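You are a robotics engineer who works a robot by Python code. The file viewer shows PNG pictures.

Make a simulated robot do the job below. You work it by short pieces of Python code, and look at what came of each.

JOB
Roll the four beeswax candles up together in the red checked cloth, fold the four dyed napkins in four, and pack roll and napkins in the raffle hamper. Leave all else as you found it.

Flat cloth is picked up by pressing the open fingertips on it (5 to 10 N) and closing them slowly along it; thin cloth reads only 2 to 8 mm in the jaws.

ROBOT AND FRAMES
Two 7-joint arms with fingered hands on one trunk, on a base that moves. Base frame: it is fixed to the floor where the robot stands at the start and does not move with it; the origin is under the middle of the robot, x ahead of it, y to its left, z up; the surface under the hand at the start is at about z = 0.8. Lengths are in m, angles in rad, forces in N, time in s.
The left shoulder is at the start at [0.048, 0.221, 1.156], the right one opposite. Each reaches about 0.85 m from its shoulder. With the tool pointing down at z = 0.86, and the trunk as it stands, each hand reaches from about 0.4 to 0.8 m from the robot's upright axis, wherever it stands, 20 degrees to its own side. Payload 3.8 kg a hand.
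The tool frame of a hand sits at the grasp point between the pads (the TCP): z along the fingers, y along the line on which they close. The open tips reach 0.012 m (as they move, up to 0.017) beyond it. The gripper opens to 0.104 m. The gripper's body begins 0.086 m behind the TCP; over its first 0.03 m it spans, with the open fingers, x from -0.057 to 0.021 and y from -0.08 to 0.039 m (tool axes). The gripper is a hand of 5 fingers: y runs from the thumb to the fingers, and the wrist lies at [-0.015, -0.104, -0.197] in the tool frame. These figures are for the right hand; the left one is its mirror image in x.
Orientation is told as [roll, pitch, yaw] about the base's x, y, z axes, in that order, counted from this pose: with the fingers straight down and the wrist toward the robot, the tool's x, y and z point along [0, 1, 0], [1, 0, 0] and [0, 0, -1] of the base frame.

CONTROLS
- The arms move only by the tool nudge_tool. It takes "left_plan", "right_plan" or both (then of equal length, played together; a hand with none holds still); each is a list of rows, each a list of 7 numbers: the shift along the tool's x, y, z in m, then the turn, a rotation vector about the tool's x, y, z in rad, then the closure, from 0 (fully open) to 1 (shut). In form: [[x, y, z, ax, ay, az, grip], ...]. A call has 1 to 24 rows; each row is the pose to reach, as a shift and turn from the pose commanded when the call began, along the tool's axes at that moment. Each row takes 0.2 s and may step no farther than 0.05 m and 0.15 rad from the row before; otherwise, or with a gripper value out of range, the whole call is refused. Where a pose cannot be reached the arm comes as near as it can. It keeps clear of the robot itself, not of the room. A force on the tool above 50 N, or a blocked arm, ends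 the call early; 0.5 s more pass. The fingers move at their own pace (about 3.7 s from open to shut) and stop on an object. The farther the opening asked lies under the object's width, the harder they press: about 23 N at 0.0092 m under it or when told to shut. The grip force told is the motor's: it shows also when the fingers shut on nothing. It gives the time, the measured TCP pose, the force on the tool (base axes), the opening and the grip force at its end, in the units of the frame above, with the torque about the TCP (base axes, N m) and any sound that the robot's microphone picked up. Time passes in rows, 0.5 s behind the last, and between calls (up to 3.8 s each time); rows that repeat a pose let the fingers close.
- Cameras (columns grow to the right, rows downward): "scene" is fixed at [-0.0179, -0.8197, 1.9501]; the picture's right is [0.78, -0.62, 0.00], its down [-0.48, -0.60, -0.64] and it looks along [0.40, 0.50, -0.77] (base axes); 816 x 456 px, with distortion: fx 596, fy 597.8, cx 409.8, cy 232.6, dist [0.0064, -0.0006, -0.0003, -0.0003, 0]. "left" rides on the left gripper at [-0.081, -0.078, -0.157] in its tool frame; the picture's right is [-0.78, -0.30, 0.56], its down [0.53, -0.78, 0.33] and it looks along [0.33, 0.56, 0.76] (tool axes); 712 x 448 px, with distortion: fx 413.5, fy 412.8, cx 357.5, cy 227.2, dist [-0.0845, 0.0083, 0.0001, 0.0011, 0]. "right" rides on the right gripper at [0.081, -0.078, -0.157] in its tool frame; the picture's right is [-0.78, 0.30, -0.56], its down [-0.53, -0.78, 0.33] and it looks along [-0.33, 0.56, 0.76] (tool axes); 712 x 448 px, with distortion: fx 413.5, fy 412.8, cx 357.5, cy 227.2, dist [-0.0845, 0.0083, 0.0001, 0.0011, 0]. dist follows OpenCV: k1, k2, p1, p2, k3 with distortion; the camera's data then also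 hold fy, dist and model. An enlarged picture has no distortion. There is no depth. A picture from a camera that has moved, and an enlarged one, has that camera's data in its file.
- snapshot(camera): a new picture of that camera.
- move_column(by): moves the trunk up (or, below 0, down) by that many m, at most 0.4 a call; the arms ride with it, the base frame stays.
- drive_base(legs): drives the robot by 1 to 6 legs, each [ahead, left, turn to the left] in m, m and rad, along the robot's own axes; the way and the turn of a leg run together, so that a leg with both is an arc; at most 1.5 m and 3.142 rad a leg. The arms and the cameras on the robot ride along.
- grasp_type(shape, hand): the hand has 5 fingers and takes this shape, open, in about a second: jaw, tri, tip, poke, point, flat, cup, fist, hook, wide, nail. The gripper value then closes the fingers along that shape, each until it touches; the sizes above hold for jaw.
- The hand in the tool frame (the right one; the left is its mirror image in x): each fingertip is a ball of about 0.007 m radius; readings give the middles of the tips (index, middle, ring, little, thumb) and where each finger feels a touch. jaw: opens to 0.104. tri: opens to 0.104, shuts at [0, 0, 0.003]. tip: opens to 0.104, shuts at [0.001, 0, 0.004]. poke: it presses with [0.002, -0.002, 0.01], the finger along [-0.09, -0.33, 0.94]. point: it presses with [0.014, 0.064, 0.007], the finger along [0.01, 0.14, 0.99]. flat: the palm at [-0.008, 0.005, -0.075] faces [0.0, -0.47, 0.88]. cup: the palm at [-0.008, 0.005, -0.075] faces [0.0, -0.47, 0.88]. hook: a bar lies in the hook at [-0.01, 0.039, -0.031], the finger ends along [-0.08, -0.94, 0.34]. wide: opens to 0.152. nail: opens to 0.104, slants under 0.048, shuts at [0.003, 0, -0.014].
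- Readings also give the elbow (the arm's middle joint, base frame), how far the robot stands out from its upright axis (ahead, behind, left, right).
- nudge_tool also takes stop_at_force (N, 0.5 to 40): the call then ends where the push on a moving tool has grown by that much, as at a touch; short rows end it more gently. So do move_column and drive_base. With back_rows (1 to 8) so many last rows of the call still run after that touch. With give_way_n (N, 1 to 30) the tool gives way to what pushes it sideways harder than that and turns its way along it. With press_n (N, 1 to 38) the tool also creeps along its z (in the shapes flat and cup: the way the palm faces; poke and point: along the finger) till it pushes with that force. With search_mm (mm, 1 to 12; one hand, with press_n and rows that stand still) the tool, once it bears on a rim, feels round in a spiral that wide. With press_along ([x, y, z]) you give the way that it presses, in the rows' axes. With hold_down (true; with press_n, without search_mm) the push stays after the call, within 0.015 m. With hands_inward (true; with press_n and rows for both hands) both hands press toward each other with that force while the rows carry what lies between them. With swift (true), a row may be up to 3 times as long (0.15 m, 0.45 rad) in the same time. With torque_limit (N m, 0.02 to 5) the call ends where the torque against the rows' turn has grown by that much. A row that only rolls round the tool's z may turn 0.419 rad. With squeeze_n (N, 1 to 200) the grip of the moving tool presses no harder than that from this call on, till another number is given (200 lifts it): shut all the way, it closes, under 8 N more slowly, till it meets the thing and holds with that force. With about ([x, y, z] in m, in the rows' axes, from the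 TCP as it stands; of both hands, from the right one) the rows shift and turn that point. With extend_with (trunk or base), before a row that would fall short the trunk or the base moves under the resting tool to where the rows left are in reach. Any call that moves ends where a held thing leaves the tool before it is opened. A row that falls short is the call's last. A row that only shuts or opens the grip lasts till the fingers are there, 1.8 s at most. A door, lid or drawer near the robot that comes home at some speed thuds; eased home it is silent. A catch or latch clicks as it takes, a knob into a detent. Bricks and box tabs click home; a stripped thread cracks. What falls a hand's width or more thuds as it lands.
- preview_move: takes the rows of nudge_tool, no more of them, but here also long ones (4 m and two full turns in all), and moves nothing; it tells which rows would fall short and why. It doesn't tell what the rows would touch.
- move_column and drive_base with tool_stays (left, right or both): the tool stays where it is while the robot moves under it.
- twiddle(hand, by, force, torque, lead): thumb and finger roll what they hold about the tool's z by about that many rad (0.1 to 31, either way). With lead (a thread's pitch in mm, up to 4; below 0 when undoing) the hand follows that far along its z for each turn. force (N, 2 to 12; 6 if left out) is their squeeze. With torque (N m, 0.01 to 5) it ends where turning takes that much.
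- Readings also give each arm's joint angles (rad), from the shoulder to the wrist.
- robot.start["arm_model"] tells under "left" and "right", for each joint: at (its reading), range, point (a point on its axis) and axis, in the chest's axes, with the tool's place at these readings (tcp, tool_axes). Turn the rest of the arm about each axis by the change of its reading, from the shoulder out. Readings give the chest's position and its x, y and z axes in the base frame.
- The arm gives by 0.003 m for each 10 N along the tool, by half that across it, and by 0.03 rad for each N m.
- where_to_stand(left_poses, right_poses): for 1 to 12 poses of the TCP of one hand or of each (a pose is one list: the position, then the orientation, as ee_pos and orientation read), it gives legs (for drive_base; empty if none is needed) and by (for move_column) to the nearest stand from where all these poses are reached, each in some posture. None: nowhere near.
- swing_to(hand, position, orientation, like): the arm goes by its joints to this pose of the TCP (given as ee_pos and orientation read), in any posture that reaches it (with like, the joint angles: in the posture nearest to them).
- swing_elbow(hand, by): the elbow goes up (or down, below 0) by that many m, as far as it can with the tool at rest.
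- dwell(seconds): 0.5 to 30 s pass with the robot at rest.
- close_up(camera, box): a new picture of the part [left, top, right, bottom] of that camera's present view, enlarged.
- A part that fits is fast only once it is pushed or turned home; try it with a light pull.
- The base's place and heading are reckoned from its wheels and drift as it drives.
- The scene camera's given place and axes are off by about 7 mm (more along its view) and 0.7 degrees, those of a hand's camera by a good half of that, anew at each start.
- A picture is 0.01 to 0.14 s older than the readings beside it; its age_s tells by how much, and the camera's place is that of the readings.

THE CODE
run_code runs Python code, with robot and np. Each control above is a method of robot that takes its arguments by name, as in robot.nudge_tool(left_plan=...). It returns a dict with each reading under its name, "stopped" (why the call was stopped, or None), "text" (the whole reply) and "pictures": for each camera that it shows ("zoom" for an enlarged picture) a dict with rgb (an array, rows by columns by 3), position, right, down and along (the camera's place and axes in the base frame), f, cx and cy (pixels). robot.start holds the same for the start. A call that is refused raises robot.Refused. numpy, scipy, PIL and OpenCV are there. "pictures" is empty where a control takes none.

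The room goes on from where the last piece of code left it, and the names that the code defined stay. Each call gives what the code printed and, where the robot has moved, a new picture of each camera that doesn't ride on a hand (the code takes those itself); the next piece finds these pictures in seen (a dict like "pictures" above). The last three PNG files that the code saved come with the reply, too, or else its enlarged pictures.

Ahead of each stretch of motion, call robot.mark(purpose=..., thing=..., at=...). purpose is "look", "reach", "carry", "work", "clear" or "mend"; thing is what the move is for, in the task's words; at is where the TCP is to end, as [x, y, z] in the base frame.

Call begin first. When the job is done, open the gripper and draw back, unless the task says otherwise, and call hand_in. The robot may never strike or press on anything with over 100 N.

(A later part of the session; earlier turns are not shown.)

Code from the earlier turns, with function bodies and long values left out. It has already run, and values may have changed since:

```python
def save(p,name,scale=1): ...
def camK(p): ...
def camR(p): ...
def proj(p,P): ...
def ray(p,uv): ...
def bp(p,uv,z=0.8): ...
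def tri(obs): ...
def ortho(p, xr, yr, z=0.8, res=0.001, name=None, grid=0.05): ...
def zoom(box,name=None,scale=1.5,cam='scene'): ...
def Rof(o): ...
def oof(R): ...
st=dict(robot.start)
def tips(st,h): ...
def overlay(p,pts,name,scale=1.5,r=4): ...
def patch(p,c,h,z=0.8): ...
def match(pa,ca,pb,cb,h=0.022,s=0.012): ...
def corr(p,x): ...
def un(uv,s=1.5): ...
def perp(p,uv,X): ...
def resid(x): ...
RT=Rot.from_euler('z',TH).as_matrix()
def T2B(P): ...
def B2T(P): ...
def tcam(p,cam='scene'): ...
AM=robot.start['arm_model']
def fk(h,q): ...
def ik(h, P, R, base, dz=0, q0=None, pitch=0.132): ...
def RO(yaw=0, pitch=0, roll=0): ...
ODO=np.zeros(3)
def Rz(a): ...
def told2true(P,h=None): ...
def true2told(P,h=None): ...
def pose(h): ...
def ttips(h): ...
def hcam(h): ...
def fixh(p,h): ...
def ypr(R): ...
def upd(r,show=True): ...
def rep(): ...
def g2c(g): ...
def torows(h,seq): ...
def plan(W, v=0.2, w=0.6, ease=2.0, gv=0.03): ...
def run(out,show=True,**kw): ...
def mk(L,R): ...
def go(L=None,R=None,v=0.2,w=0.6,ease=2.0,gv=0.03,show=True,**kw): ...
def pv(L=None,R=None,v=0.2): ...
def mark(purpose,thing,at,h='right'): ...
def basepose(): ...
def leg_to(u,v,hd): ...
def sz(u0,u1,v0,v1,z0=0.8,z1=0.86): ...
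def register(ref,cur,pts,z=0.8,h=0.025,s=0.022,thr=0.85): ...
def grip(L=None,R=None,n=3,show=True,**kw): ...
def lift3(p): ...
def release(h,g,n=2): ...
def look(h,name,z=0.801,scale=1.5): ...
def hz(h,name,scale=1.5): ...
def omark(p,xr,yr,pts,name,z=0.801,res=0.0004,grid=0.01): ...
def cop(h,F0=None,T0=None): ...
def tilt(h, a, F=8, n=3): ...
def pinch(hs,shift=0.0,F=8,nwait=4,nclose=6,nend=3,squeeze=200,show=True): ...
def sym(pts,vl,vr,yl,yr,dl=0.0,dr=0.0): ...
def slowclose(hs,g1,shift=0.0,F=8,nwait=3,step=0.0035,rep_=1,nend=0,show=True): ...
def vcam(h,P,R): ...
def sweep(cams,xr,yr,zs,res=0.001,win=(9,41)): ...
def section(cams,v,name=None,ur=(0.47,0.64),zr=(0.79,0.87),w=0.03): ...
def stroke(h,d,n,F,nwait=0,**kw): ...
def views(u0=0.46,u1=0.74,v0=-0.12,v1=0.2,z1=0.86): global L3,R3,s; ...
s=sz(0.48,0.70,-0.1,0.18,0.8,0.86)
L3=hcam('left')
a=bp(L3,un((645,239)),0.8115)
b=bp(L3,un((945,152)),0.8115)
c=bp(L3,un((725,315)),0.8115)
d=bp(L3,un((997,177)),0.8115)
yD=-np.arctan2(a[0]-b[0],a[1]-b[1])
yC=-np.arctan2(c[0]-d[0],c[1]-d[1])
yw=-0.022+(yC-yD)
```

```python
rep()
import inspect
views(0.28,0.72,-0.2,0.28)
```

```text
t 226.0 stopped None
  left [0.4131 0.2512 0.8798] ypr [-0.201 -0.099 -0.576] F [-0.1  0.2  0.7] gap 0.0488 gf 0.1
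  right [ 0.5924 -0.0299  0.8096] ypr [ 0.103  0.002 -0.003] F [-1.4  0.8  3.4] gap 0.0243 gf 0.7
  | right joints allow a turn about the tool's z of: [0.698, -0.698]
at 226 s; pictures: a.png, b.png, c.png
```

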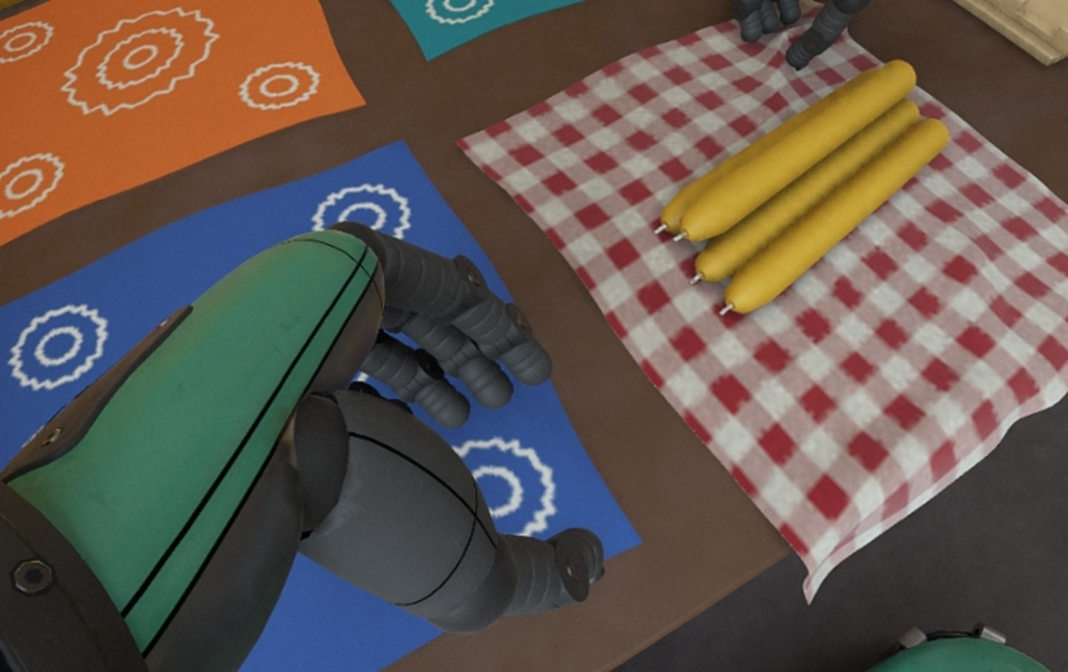

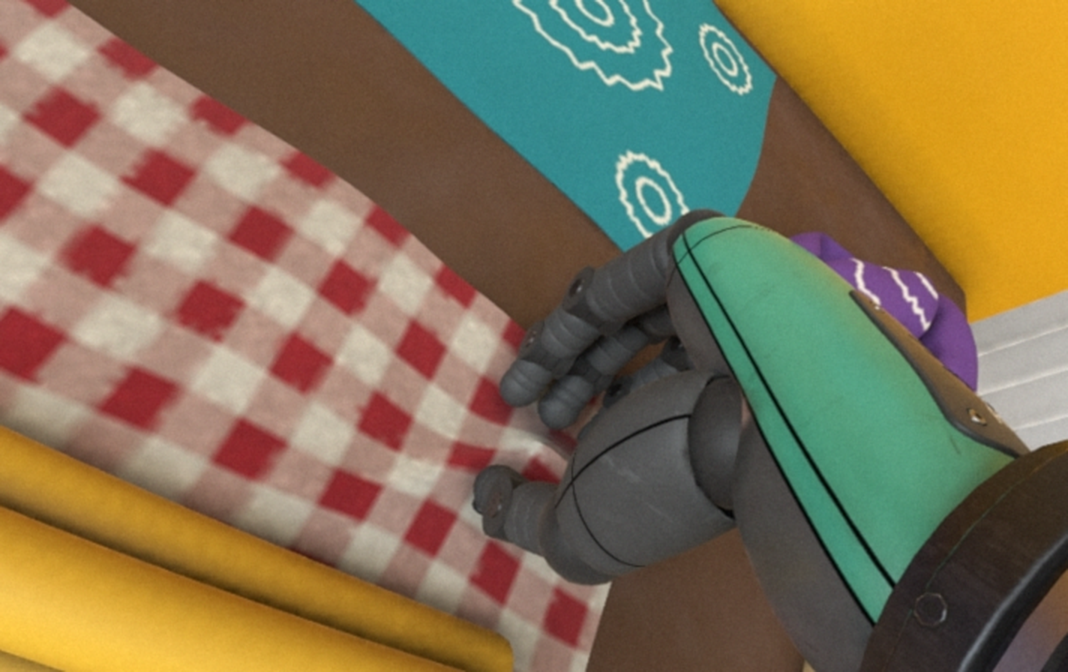

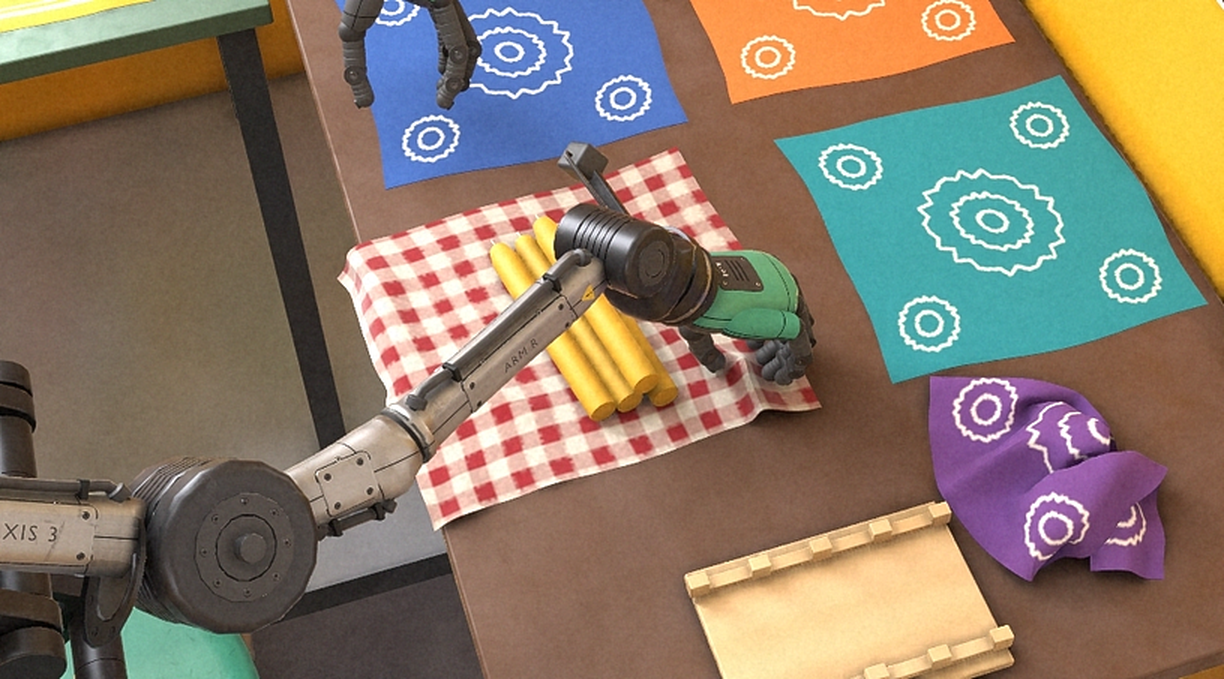

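```python
za=sz(0.29,0.42,-0.12,0.21,0.76,0.81)
from PIL import Image
print(type(za), za.keys() if hasattr(za,'keys') else None)
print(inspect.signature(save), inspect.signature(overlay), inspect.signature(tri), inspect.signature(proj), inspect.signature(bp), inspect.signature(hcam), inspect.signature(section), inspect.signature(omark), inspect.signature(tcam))
zl=robot.close_up(camera='left',box=[480,210,712,420])
print(zl['pictures'].keys())
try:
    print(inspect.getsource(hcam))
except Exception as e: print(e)
import dis
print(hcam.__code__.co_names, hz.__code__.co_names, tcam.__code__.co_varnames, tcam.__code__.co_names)
Image.fromarray(za['rgb']).resize((1224,684)).save('a.png')
Image.fromarray(zl['pictures']['zoom']['rgb']).save('b.png')
print(za['rgb'].shape, zl['pictures']['zoom']['rgb'].shape)
```

```text
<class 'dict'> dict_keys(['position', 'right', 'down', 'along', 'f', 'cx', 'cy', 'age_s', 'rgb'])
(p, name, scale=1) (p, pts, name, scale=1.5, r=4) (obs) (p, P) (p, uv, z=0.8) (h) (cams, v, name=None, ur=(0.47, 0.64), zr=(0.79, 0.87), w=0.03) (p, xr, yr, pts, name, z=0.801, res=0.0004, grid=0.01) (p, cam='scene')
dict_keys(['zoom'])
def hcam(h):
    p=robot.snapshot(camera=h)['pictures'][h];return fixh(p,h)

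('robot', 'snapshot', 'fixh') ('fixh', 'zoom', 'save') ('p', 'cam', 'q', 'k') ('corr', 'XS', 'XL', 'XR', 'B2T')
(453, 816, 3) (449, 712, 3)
at 226 s; pictures: a.png, b.png
```

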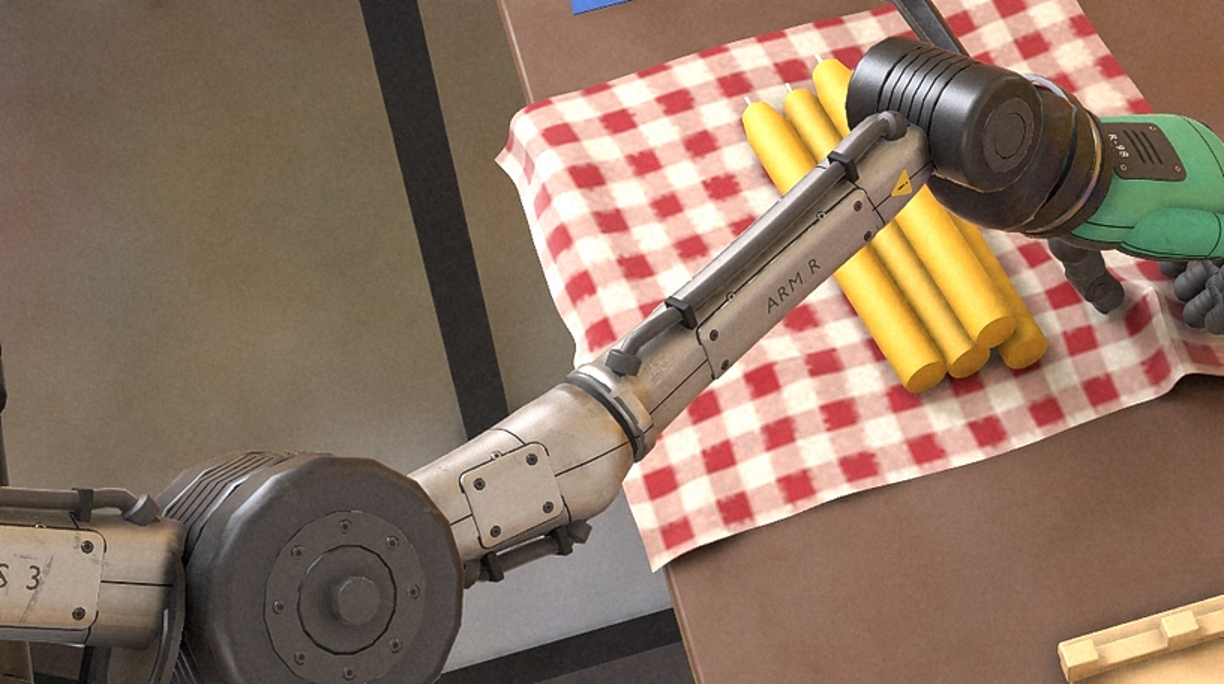

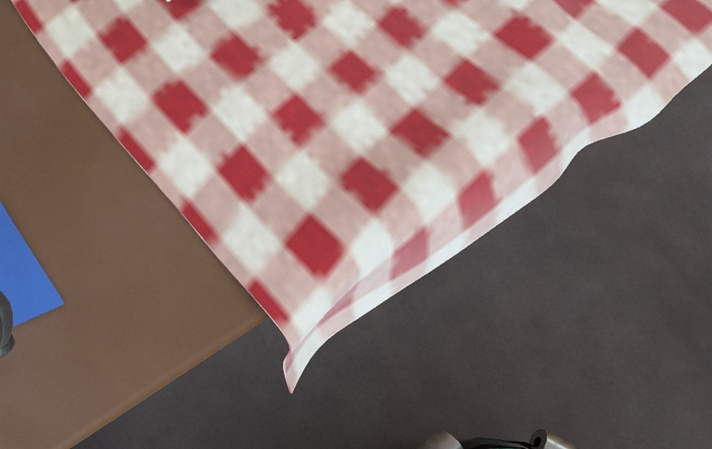

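```python
zlc=fixh(tcam(zl['pictures']['zoom'],'left'),'left') if False else fixh(zl['pictures']['zoom'],'left')
print(tri([(za,un((495,160))),(zlc,(292,393))]))
print(tri([(za,un((574,368))),(zlc,(650,122))]))
print(bp(za,un((652,572)),0.802), bp(za,un((664,566)),0.8),bp(za,un((526,104)),0.8),bp(zlc,(262,318),0.8))
print(np.round(st['left_fingertips'],4),np.round(st['right_fingertips'],4))
print(np.round(st['left_joints'],2) if 'left_joints' in st else [k for k in st])
```

```text
(array([0.3265, 0.1656, 0.7707]), [array([0.3, 0. ]), array([0.3, 0.5])])
(array([0.335 , 0.0125, 0.7992]), [array([ 1. , -0.1]), array([1.8, 1.6])])
[ 0.3425 -0.104   0.802 ] [ 0.3483 -0.1016  0.8   ] [0.3472 0.172  0.8   ] [0.3504 0.1707 0.8   ]
[[-0.0061  0.0307  0.0045]
 [ 0.012   0.032   0.0039]
 [ 0.0277  0.0334 -0.0008]
 [ 0.043   0.0342 -0.0115]
 [ 0.0004 -0.0328  0.0033]] [[ 0.0047  0.0177  0.0035]
 [-0.0114  0.0175  0.0039]
 [-0.0283  0.0152  0.0009]
 [-0.043   0.0171 -0.0121]
 [ 0.0002 -0.0173  0.0029]]
['stopped', 'text', 't', 'left_ee_pos', 'left_orientation', 'left_ft_force', 'left_torque', 'left_finger_gap', 'left_gripper_force', 'left_shape', 'left_fingertips', 'left_joint angles', 'left_elbow', 'right_ee_pos', 'right_orientation', 'right_ft_force', 'right_torque', 'right_finger_gap', 'right_gripper_force', 'right_shape', 'right_fingertips', 'right_joint angles', 'right_elbow', 'trunk travel left (down, up)', 'robot x, y, heading', 'stands out', 'chest position', 'chest axes', 'pictures', 'arm_model', "left joints allow a turn about the tool's z of", "right joints allow a turn about the tool's z of", 'right_touch', 'left_mean force', 'right_mean force', 'stopped in row 5 (right hand)', 'stopped in row 4 (right hand)', 'stopped in row 3 (right hand)', 'left_touch', 'stopped in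 row 6 (right hand)']
at 226 s; pictures: none, as the robot has not moved
```

```python
mark('work','red checked cloth',(0.590,-0.050,0.81))
stroke('right',(-0.002,-0.018,0),5,4)
views(0.28,0.72,-0.2,0.28)
```

```text
t 227.5 stopped None
  left [0.413  0.2513 0.8797] ypr [-0.201 -0.1   -0.578] F [-0.1  0.1  0.6] gap 0.0488 gf 0.1
  right [ 0.5912 -0.0465  0.8094] ypr [0.105 0.005 0.002] F [-0.7  2.4  5.2] gap 0.0253 gf 0.2
  | right joints allow a turn about the tool's z of: [0.873, -0.873]
at 228 s; pictures: scene, a.png, b.png, c.png
```

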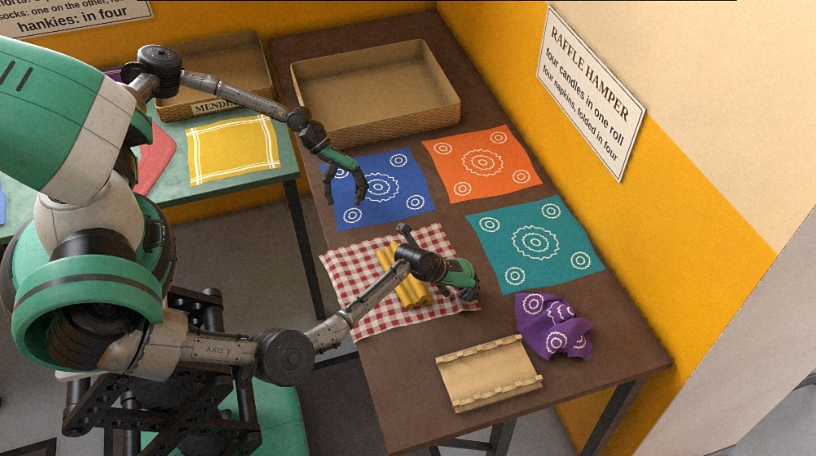

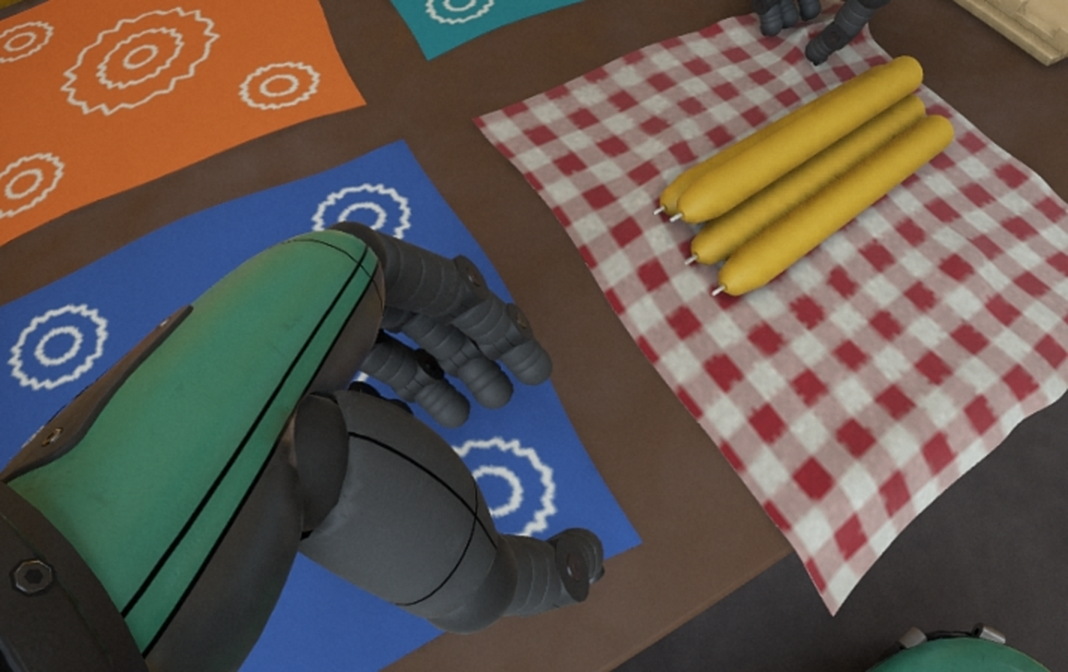

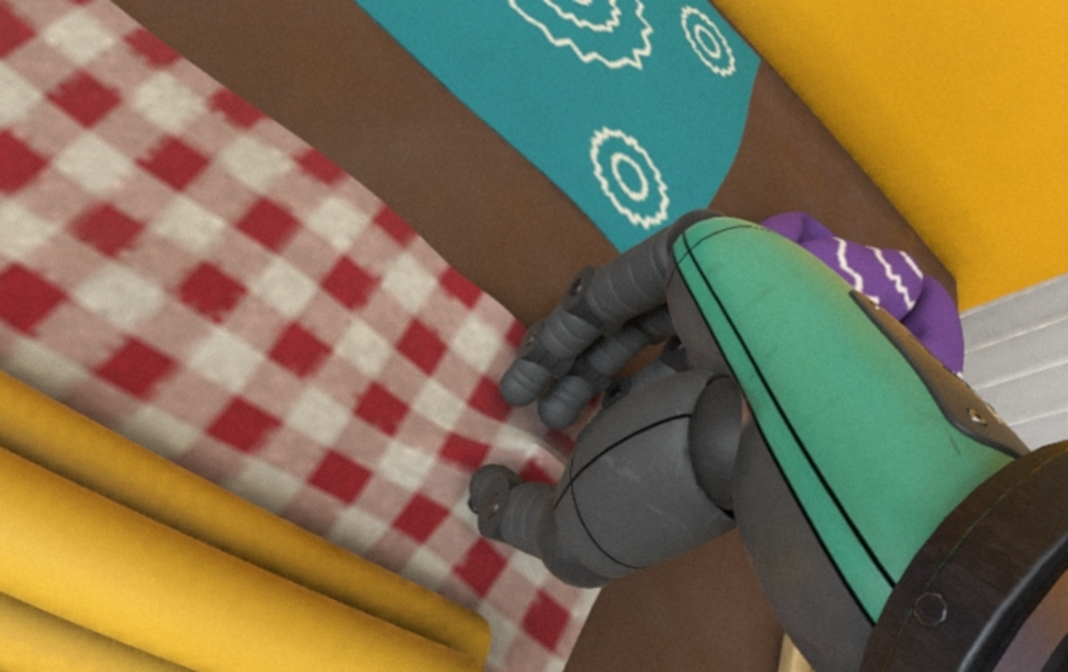

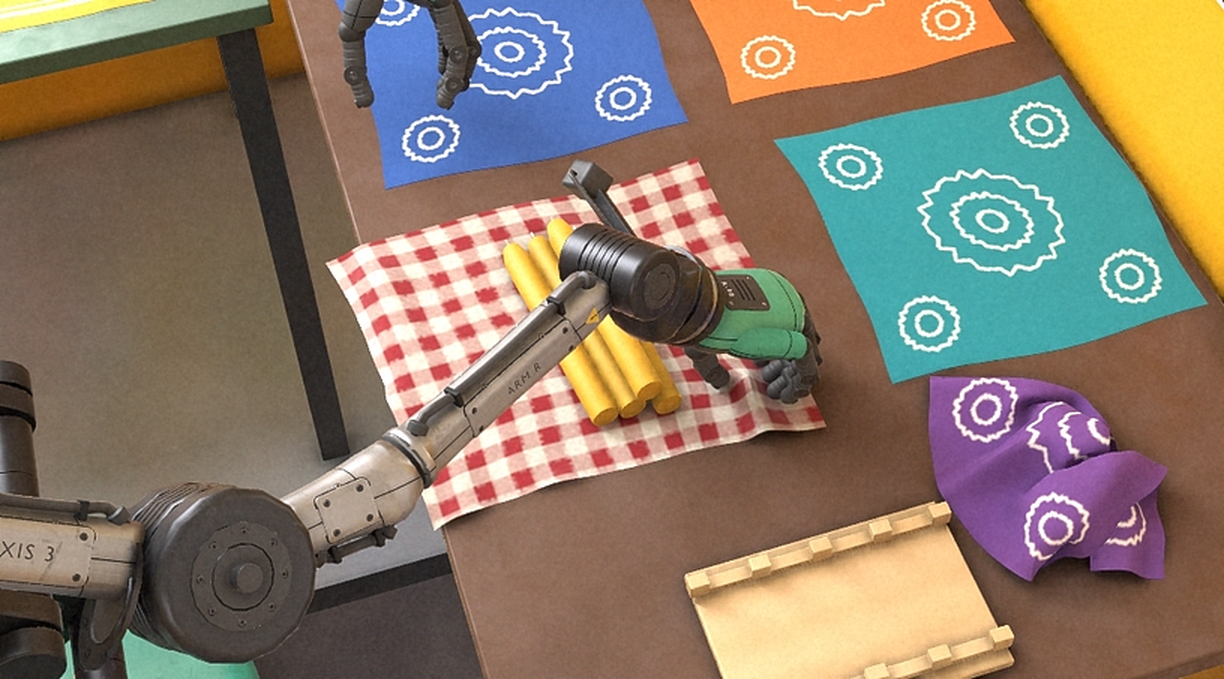

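```python
ortho(s,(0.29,0.68),(-0.15,0.23),z=0.801,res=0.0005,name='a.png',grid=0.02)
ortho(L3,(0.29,0.68),(-0.15,0.23),z=0.801,res=0.0005,name='b.png',grid=0.02)
print(tri([(s,un((326,264))),(L3,un((834,615)))]))
za=sz(0.29,0.42,-0.12,0.21,0.76,0.81);save(za,'c.png',1.5)
print(np.round(st['left_joint angles'],2),np.round(st['right_joint angles'],2),np.round(AM['left']['range'],2),np.round(AM['right']['range'],2),basepose())
```

```text
(array([0.3202, 0.1675, 0.7911]), [array([0.2, 0. ]), array([0.1, 0.3])])
[ 1.08  1.27 -1.38  1.74 -1.31  0.58 -2.93] [ 0.96  0.17 -0.9   0.95  0.4  -0.95  0.56] [[-1.15  2.97]
 [-0.4   2.57]
 [-2.57  2.57]
 [ 0.03  2.51]
 [-2.86  2.86]
 [-2.01  2.01]
 [-3.    3.  ]] [[-1.15  2.97]
 [-0.4   2.57]
 [-2.57  2.57]
 [ 0.03  2.51]
 [-2.86  2.86]
 [-2.01  2.01]
 [-3.    3.  ]] [-0.067   0.0234 -0.0062]
at 228 s; pictures: a.png, b.png, c.png
```

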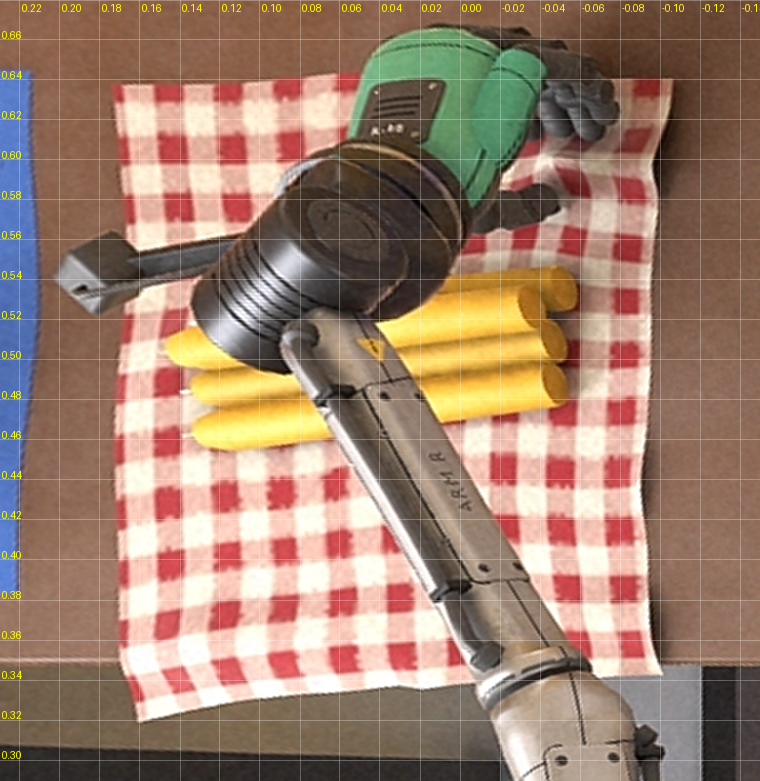

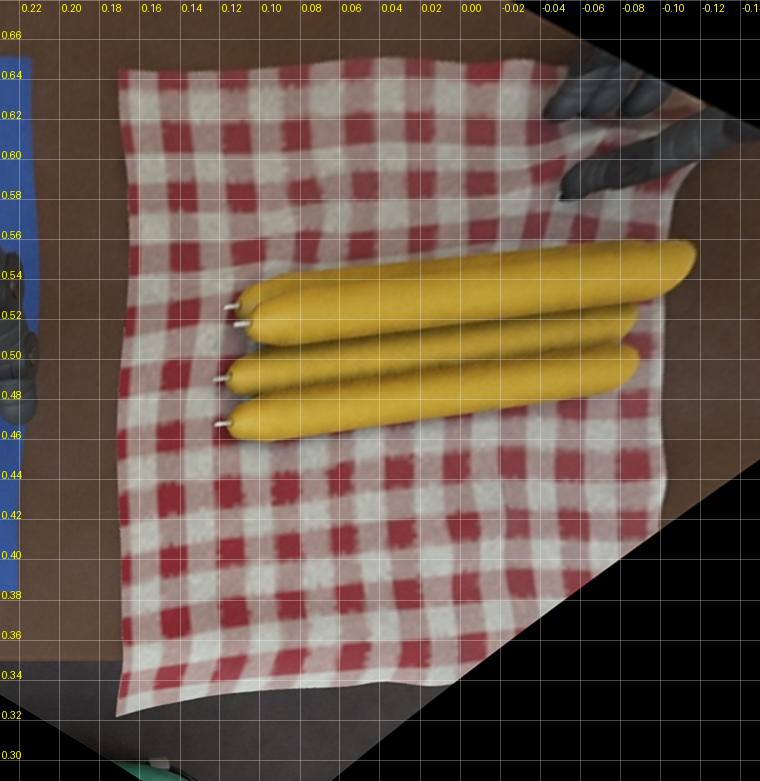

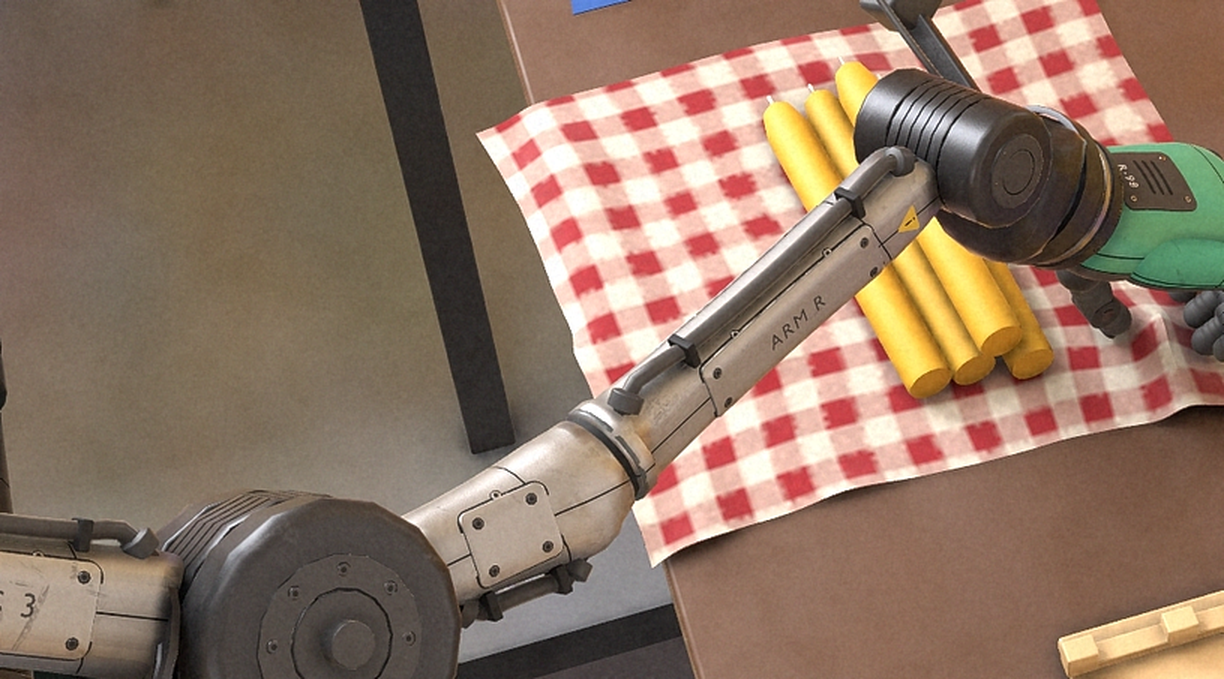

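```python
def TH2(th,e,g):
    # TCP for a thumb-tip centre th, orientation e, gap g
    return np.array(th,float)-RO(*np.r_[e,0,0][:3])@np.array([0,-(g/2+0.008),0.003])
b=basepose()
for h,v,yw in(('left',0.145,-0.1),('right',-0.075,0.1)):
    for p0 in(0.6,0.8):
        q=np.array([0.6,0.5,-0.6,1.6,0.4,-0.8,0.8])
        print(h,p0)
        for P,e in[(TH2((0.30,v,0.768),(yw,p0),0.055),(yw,p0)),(TH2((0.338,v,0.803),(yw,p0),0.0),(yw,p0)),((0.39,v,0.89),(yw,0.3)),((0.47,v,0.91),(yw,-0.1)),((0.55,v,0.835),(yw,-0.5))]:
            q,ep,er,el=ik(h,P,RO(*e),b,0.05,q);print('  ',np.round(P,3),np.round(q,2),round(ep,4),round(er,3),np.round(el,2))
print(st['stands out'],st['chest position'],st['trunk travel left (down, up)'])
pv(R=[((0.55,-0.05,0.88),(0.1,0.1),0.04),((0.40,-0.07,0.87),(0.1,0.6),0.055),(TH2((0.30,-0.075,0.768),(0.1,0.8),0.055),(0.1,0.8),0.055)])
```

```text
left 0.6
   [0.327 0.142 0.791] [-0.08  0.81 -0.85  2.14 -1.   -0.89  1.57] 0.0 0.0 [-0.04  0.44  0.99]
   [0.343 0.145 0.81 ] [-0.04  0.82 -0.83  2.18 -0.9  -0.89  1.5 ] 0.0 0.0 [-0.03  0.44  0.99]
   [0.39  0.145 0.89 ] [ 0.33  0.81 -0.73  2.31 -0.02 -1.21  0.98] 0.0 0.0 [0.05 0.44 1.  ]
   [0.47  0.145 0.91 ] [ 0.76  0.53 -0.67  1.85  0.5  -1.54  0.63] 0.0 0.0 [0.16 0.37 1.01]
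   [0.55  0.145 0.835] [ 1.14  0.13 -0.7   0.77  0.6  -1.47  0.27] 0.0 0.0 [0.24 0.26 1.07]
left 0.8
   [0.322 0.143 0.796] [ 0.    0.84 -1.03  2.04 -1.34 -1.01  1.89] 0.0 0.0 [-0.03  0.45  0.99]
   [0.341 0.145 0.811] [ 0.04  0.85 -1.    2.07 -1.27 -0.98  1.84] 0.0 0.0 [-0.02  0.45  0.99]
   [0.39  0.145 0.89 ] [ 0.44  0.89 -0.85  2.31 -0.   -1.21  1.08] 0.0 0.0 [0.06 0.46 1.02]
   [0.47  0.145 0.91 ] [ 0.83  0.59 -0.77  1.85  0.56 -1.5   0.7 ] 0.0 0.0 [0.16 0.39 1.02]
   [0.55  0.145 0.835] [ 1.16  0.16 -0.79  0.77  0.68 -1.45  0.29] 0.0 0.0 [0.24 0.27 1.07]
right 0.6
   [ 0.327 -0.072  0.791] [-0.04  0.72 -0.89  2.11 -1.   -0.9   1.51] 0.0 0.0 [-0.04 -0.37  0.97]
   [ 0.343 -0.075  0.81 ] [-0.    0.73 -0.87  2.15 -0.9  -0.91  1.44] 0.0 0.0 [-0.03 -0.38  0.97]
   [ 0.39  -0.075  0.89 ] [ 0.33  0.68 -0.75  2.28 -0.07 -1.26  0.92] 0.0 0.0 [ 0.05 -0.37  0.98]
   [ 0.47  -0.075  0.91 ] [ 0.75  0.41 -0.66  1.81  0.41 -1.57  0.61] 0.0 0.0 [ 0.16 -0.3   1.  ]
   [ 0.55  -0.075  0.835] [ 1.16  0.03 -0.65  0.69  0.52 -1.46  0.27] 0.0 0.0 [ 0.24 -0.19  1.07]
right 0.8
   [ 0.322 -0.073  0.796] [ 0.1   0.79 -1.13  2.02 -1.31 -1.05  1.84] 0.0 0.0 [-0.02 -0.39  0.98]
   [ 0.341 -0.075  0.811] [ 0.13  0.8  -1.1   2.04 -1.24 -1.03  1.79] 0.0 0.0 [-0.01 -0.39  0.98]
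   [ 0.39  -0.075  0.89 ] [ 0.51  0.8  -0.93  2.28 -0.03 -1.26  1.09] 0.0 0.0 [ 0.08 -0.39  1.01]
   [ 0.47  -0.075  0.91 ] [ 0.86  0.52 -0.81  1.81  0.53 -1.51  0.73] 0.0 0.0 [ 0.17 -0.33  1.02]
   [ 0.55  -0.075  0.835] [ 1.19  0.08 -0.8   0.69  0.67 -1.43  0.31] 0.0 0.0 [ 0.25 -0.2   1.08]
[0.72, 0.38, 0.56, 0.33] [-0.0613, 0.0459, 1.2166] [-0.283, 0.173]
11 rows; every row is in reach
right fingertips at the last pose, as now bent (base frame): [[0.295, -0.18, 0.8], [0.29, -0.196, 0.801], [0.281, -0.211, 0.799], [0.27, -0.223, 0.81], [0.267, -0.177, 0.775]]
at 228 s; pictures: scene
```

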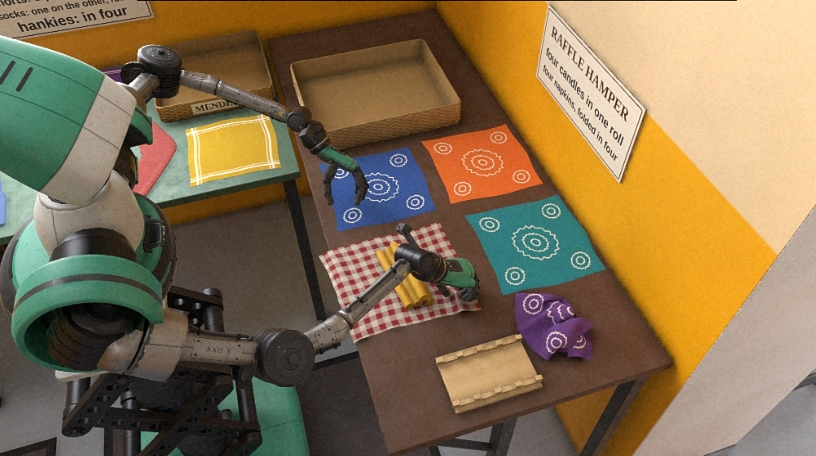

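```python
def fkT(h,q):
    ca=np.array(st['chest axes']).T;c=np.array(st['chest position'])
    a,R,pts=fk(h,q)
    M=Rz(ODO[2])@RT.T
    return told2true(c+ca@a,h),M@ca@R,[told2true(c+ca@p,h) for p in pts]
qa=np.array(st['left_joint angles']);print(fkT('left',qa)[0],pose('left')[0])
Pn=np.array([0.285,0.16,0.89]);en=(-0.1,0.7,0)
qb,ep,er,el=ik('left',Pn,RO(*en),b,0.05,np.array([0.2,0.84,-1.0,2.2,-0.8,-1.0,1.5]));print(np.round(qb,2),ep,er)
for t in np.linspace(0,1,11):
    P,R,pts=fkT('left',qa+(qb-qa)*t);print(round(t,1),np.round(P,3),'cam',np.round(P+R@np.array([-0.081,-0.078,-0.157]),3),'wr',np.round(pts[5],2),'el',np.round(pts[3],2))
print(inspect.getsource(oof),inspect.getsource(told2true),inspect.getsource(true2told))
```

```text
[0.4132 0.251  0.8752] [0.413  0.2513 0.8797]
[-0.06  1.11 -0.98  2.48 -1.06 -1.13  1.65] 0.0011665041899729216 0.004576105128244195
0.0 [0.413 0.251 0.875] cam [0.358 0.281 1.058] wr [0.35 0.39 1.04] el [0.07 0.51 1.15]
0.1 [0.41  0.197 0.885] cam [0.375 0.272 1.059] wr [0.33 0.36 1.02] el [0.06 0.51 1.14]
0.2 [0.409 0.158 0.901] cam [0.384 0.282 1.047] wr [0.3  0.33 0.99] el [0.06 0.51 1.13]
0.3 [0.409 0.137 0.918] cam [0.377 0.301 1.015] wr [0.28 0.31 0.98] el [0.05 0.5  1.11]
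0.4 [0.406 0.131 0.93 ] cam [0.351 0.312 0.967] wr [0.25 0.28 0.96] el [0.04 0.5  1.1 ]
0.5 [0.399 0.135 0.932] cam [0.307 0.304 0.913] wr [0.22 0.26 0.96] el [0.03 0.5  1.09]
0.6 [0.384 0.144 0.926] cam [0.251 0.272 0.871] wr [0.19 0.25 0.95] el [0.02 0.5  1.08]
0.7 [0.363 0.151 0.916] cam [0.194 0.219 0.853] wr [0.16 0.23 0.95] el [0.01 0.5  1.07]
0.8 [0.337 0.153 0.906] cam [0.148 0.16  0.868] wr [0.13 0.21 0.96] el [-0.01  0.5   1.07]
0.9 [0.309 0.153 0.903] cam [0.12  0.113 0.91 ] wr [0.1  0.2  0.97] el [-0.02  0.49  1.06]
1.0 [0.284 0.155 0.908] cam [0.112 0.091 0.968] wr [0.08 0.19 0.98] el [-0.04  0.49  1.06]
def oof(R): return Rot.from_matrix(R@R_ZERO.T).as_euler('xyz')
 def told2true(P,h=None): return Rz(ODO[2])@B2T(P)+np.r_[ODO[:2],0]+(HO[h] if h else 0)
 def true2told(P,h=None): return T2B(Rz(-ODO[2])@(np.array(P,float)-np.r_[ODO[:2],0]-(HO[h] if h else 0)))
at 228 s; pictures: none, as the robot has not moved
```

```python
def swing(h,P,e,like):
    R=RT@Rz(-ODO[2])@RO(*np.r_[e,0,0][:3])
    return upd(robot.swing_to(hand=h,position=[float(x) for x in true2told(P,h)],orientation=[float(x) for x in oof(R)],like=[float(x) for x in like]))
Pn=np.array([0.32,0.16,0.875]);en=(-0.1,0.5,0)
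qb,ep,er,el=ik('left',Pn,RO(*en),b,0.05,np.array([0.2,0.84,-1.0,2.2,-0.8,-1.0,1.5]));print(np.round(qb,2),ep,er)
eL=(-0.08,0.75,0);eR=(0.08,0.75,0)
mark('reach','near edge of the red checked cloth',(0.32,0.143,0.795),'left')
swing('left',Pn,en,qb)
print(np.round(st['left_joint angles'],2))
```

```text
[ 0.15  1.08 -0.95  2.47 -0.57 -1.11  1.44] 3.602482066419234e-07 2.5037516829608144e-06
t 232.5 stopped None
  left [0.3201 0.1598 0.8753] ypr [-0.096  0.499 -0.005] F [0.4 0.5 0.8] gap 0.0488 gf 0.0
  right [ 0.5909 -0.0475  0.8101] ypr [0.103 0.002 0.   ] F [-1.3  1.1  5.1] gap 0.0295 gf 0.0
[ 0.11  1.06 -0.91  2.41 -0.54 -1.06  1.43]
at 232 s; pictures: scene
```

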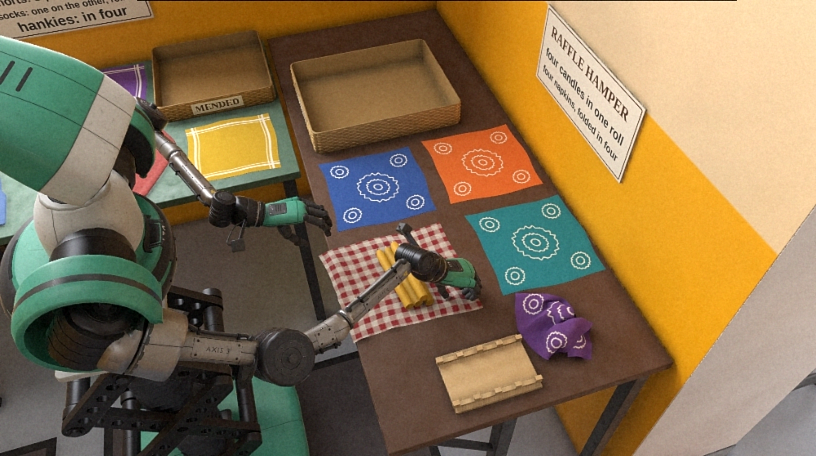

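```python
mark('reach','near edge of the red checked cloth',TH2((0.322,-0.075,0.772),eR,0.055))
go(L=[((0.32,0.16,0.875),en,None),((0.315,0.157,0.865),(-0.09,0.55),0.055),((0.31,0.15,0.84),(-0.08,0.65),0.055),(TH2((0.298,0.145,0.785),eL,0.055),eL,0.055),(TH2((0.300,0.145,0.772),eL,0.055),eL,0.055)],
   R=[((0.591,-0.048,0.84),(0.1,0),0.033),((0.55,-0.055,0.885),(0.1,0.1),0.04),((0.41,-0.07,0.875),(0.08,0.55),0.055),(TH2((0.318,-0.075,0.80),eR,0.055),eR,0.055),(TH2((0.318,-0.075,0.772),eR,0.055),eR,0.055)],v=[0.1,0.2,0.2,0.15,0.08])
views(0.26,0.56,-0.14,0.22)
print(ttips('left'),ttips('right'))
```

```text
t 235.3 stopped None
  left [0.3247 0.1433 0.7976] ypr [-0.086  0.751  0.007] F [0.2 0.7 0.8] gap 0.0542 gf 0.1
  right [ 0.3423 -0.0739  0.7943] ypr [0.081 0.752 0.   ] F [-0.1  0.2 -0.2] gap 0.054 gf 0.2
  | left joints allow a turn about the tool's z of: [5.411, -1.92] | right joints allow a turn about the tool's z of: [1.571, -2.269]
[[0.3528 0.1348 0.8185]
 [0.3523 0.1521 0.8189]
 [0.3522 0.1692 0.8216]
 [0.3459 0.1842 0.8317]
 [0.3007 0.1451 0.7706]] [[ 0.369  -0.0656  0.8143]
 [ 0.3712 -0.0826  0.8149]
 [ 0.3711 -0.1003  0.8168]
 [ 0.3654 -0.115   0.8287]
 [ 0.3191 -0.0761  0.7685]]
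at 235 s; pictures: scene, a.png, b.png, c.png
```

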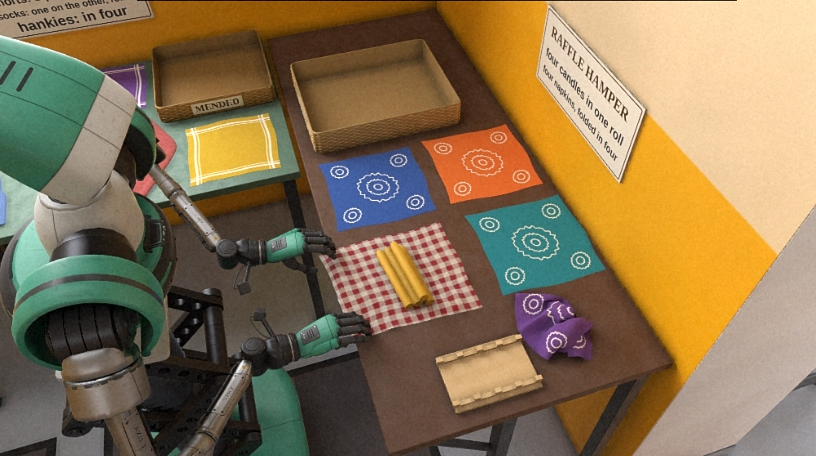

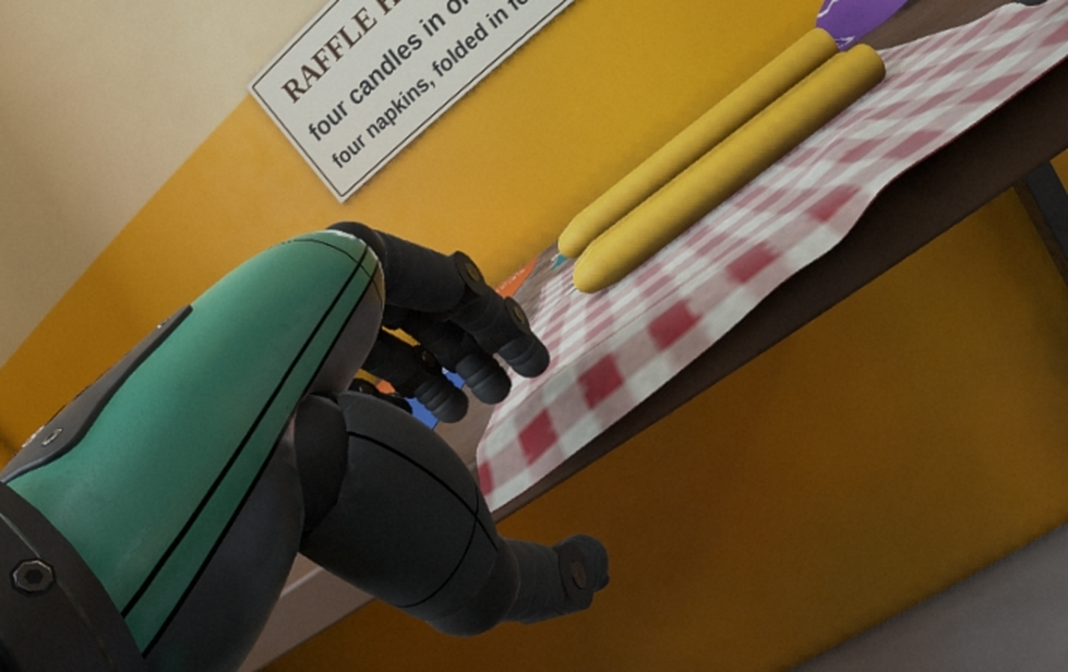

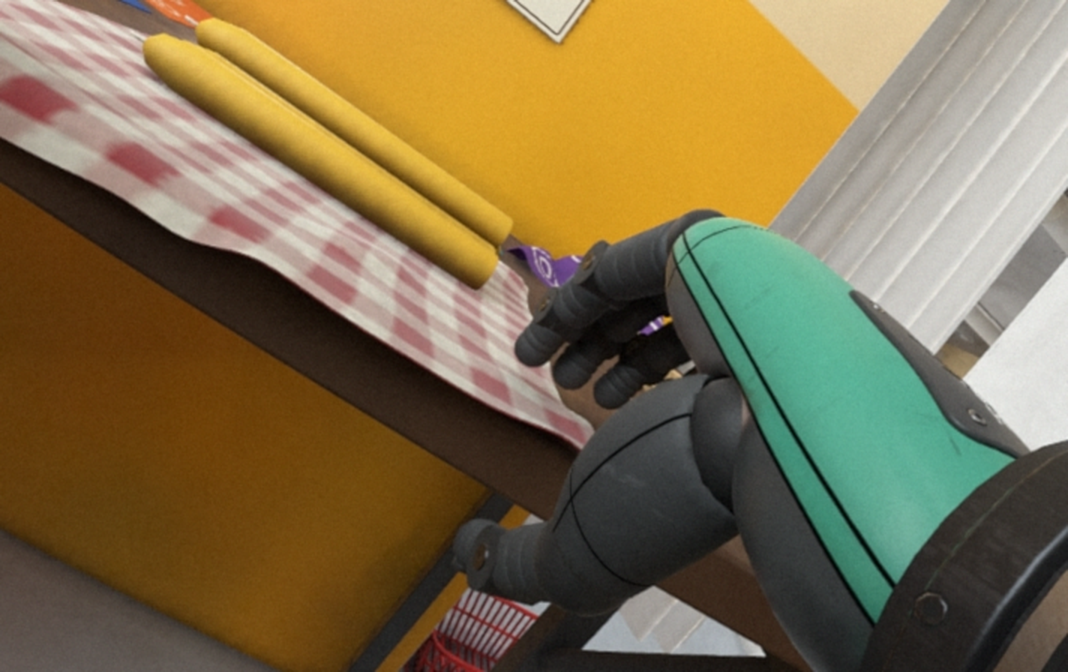

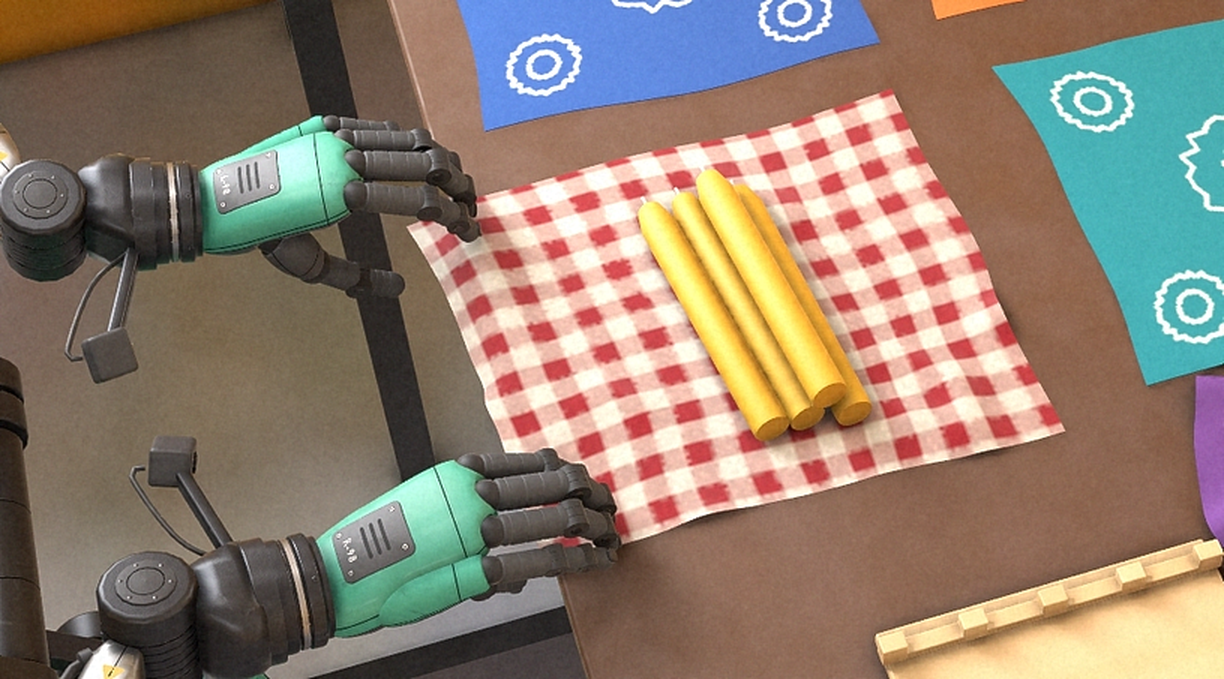

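```python
z1=sz(0.29,0.38,0.11,0.19,0.77,0.82);overlay(z1,np.r_[ttips('left'),[[0.349,0.2,0.8],[0.349,0.185,0.8]]],'a.png')
z2=sz(0.30,0.39,-0.12,-0.04,0.77,0.82);overlay(z2,np.r_[ttips('right'),[[0.349,-0.12,0.8],[0.349,-0.135,0.8]]],'b.png')
ortho(s,(0.29,0.68),(-0.15,0.23),z=0.801,res=0.0005,name='c.png',grid=0.02)
```

```text
at 235 s; pictures: a.png, b.png, c.png
```

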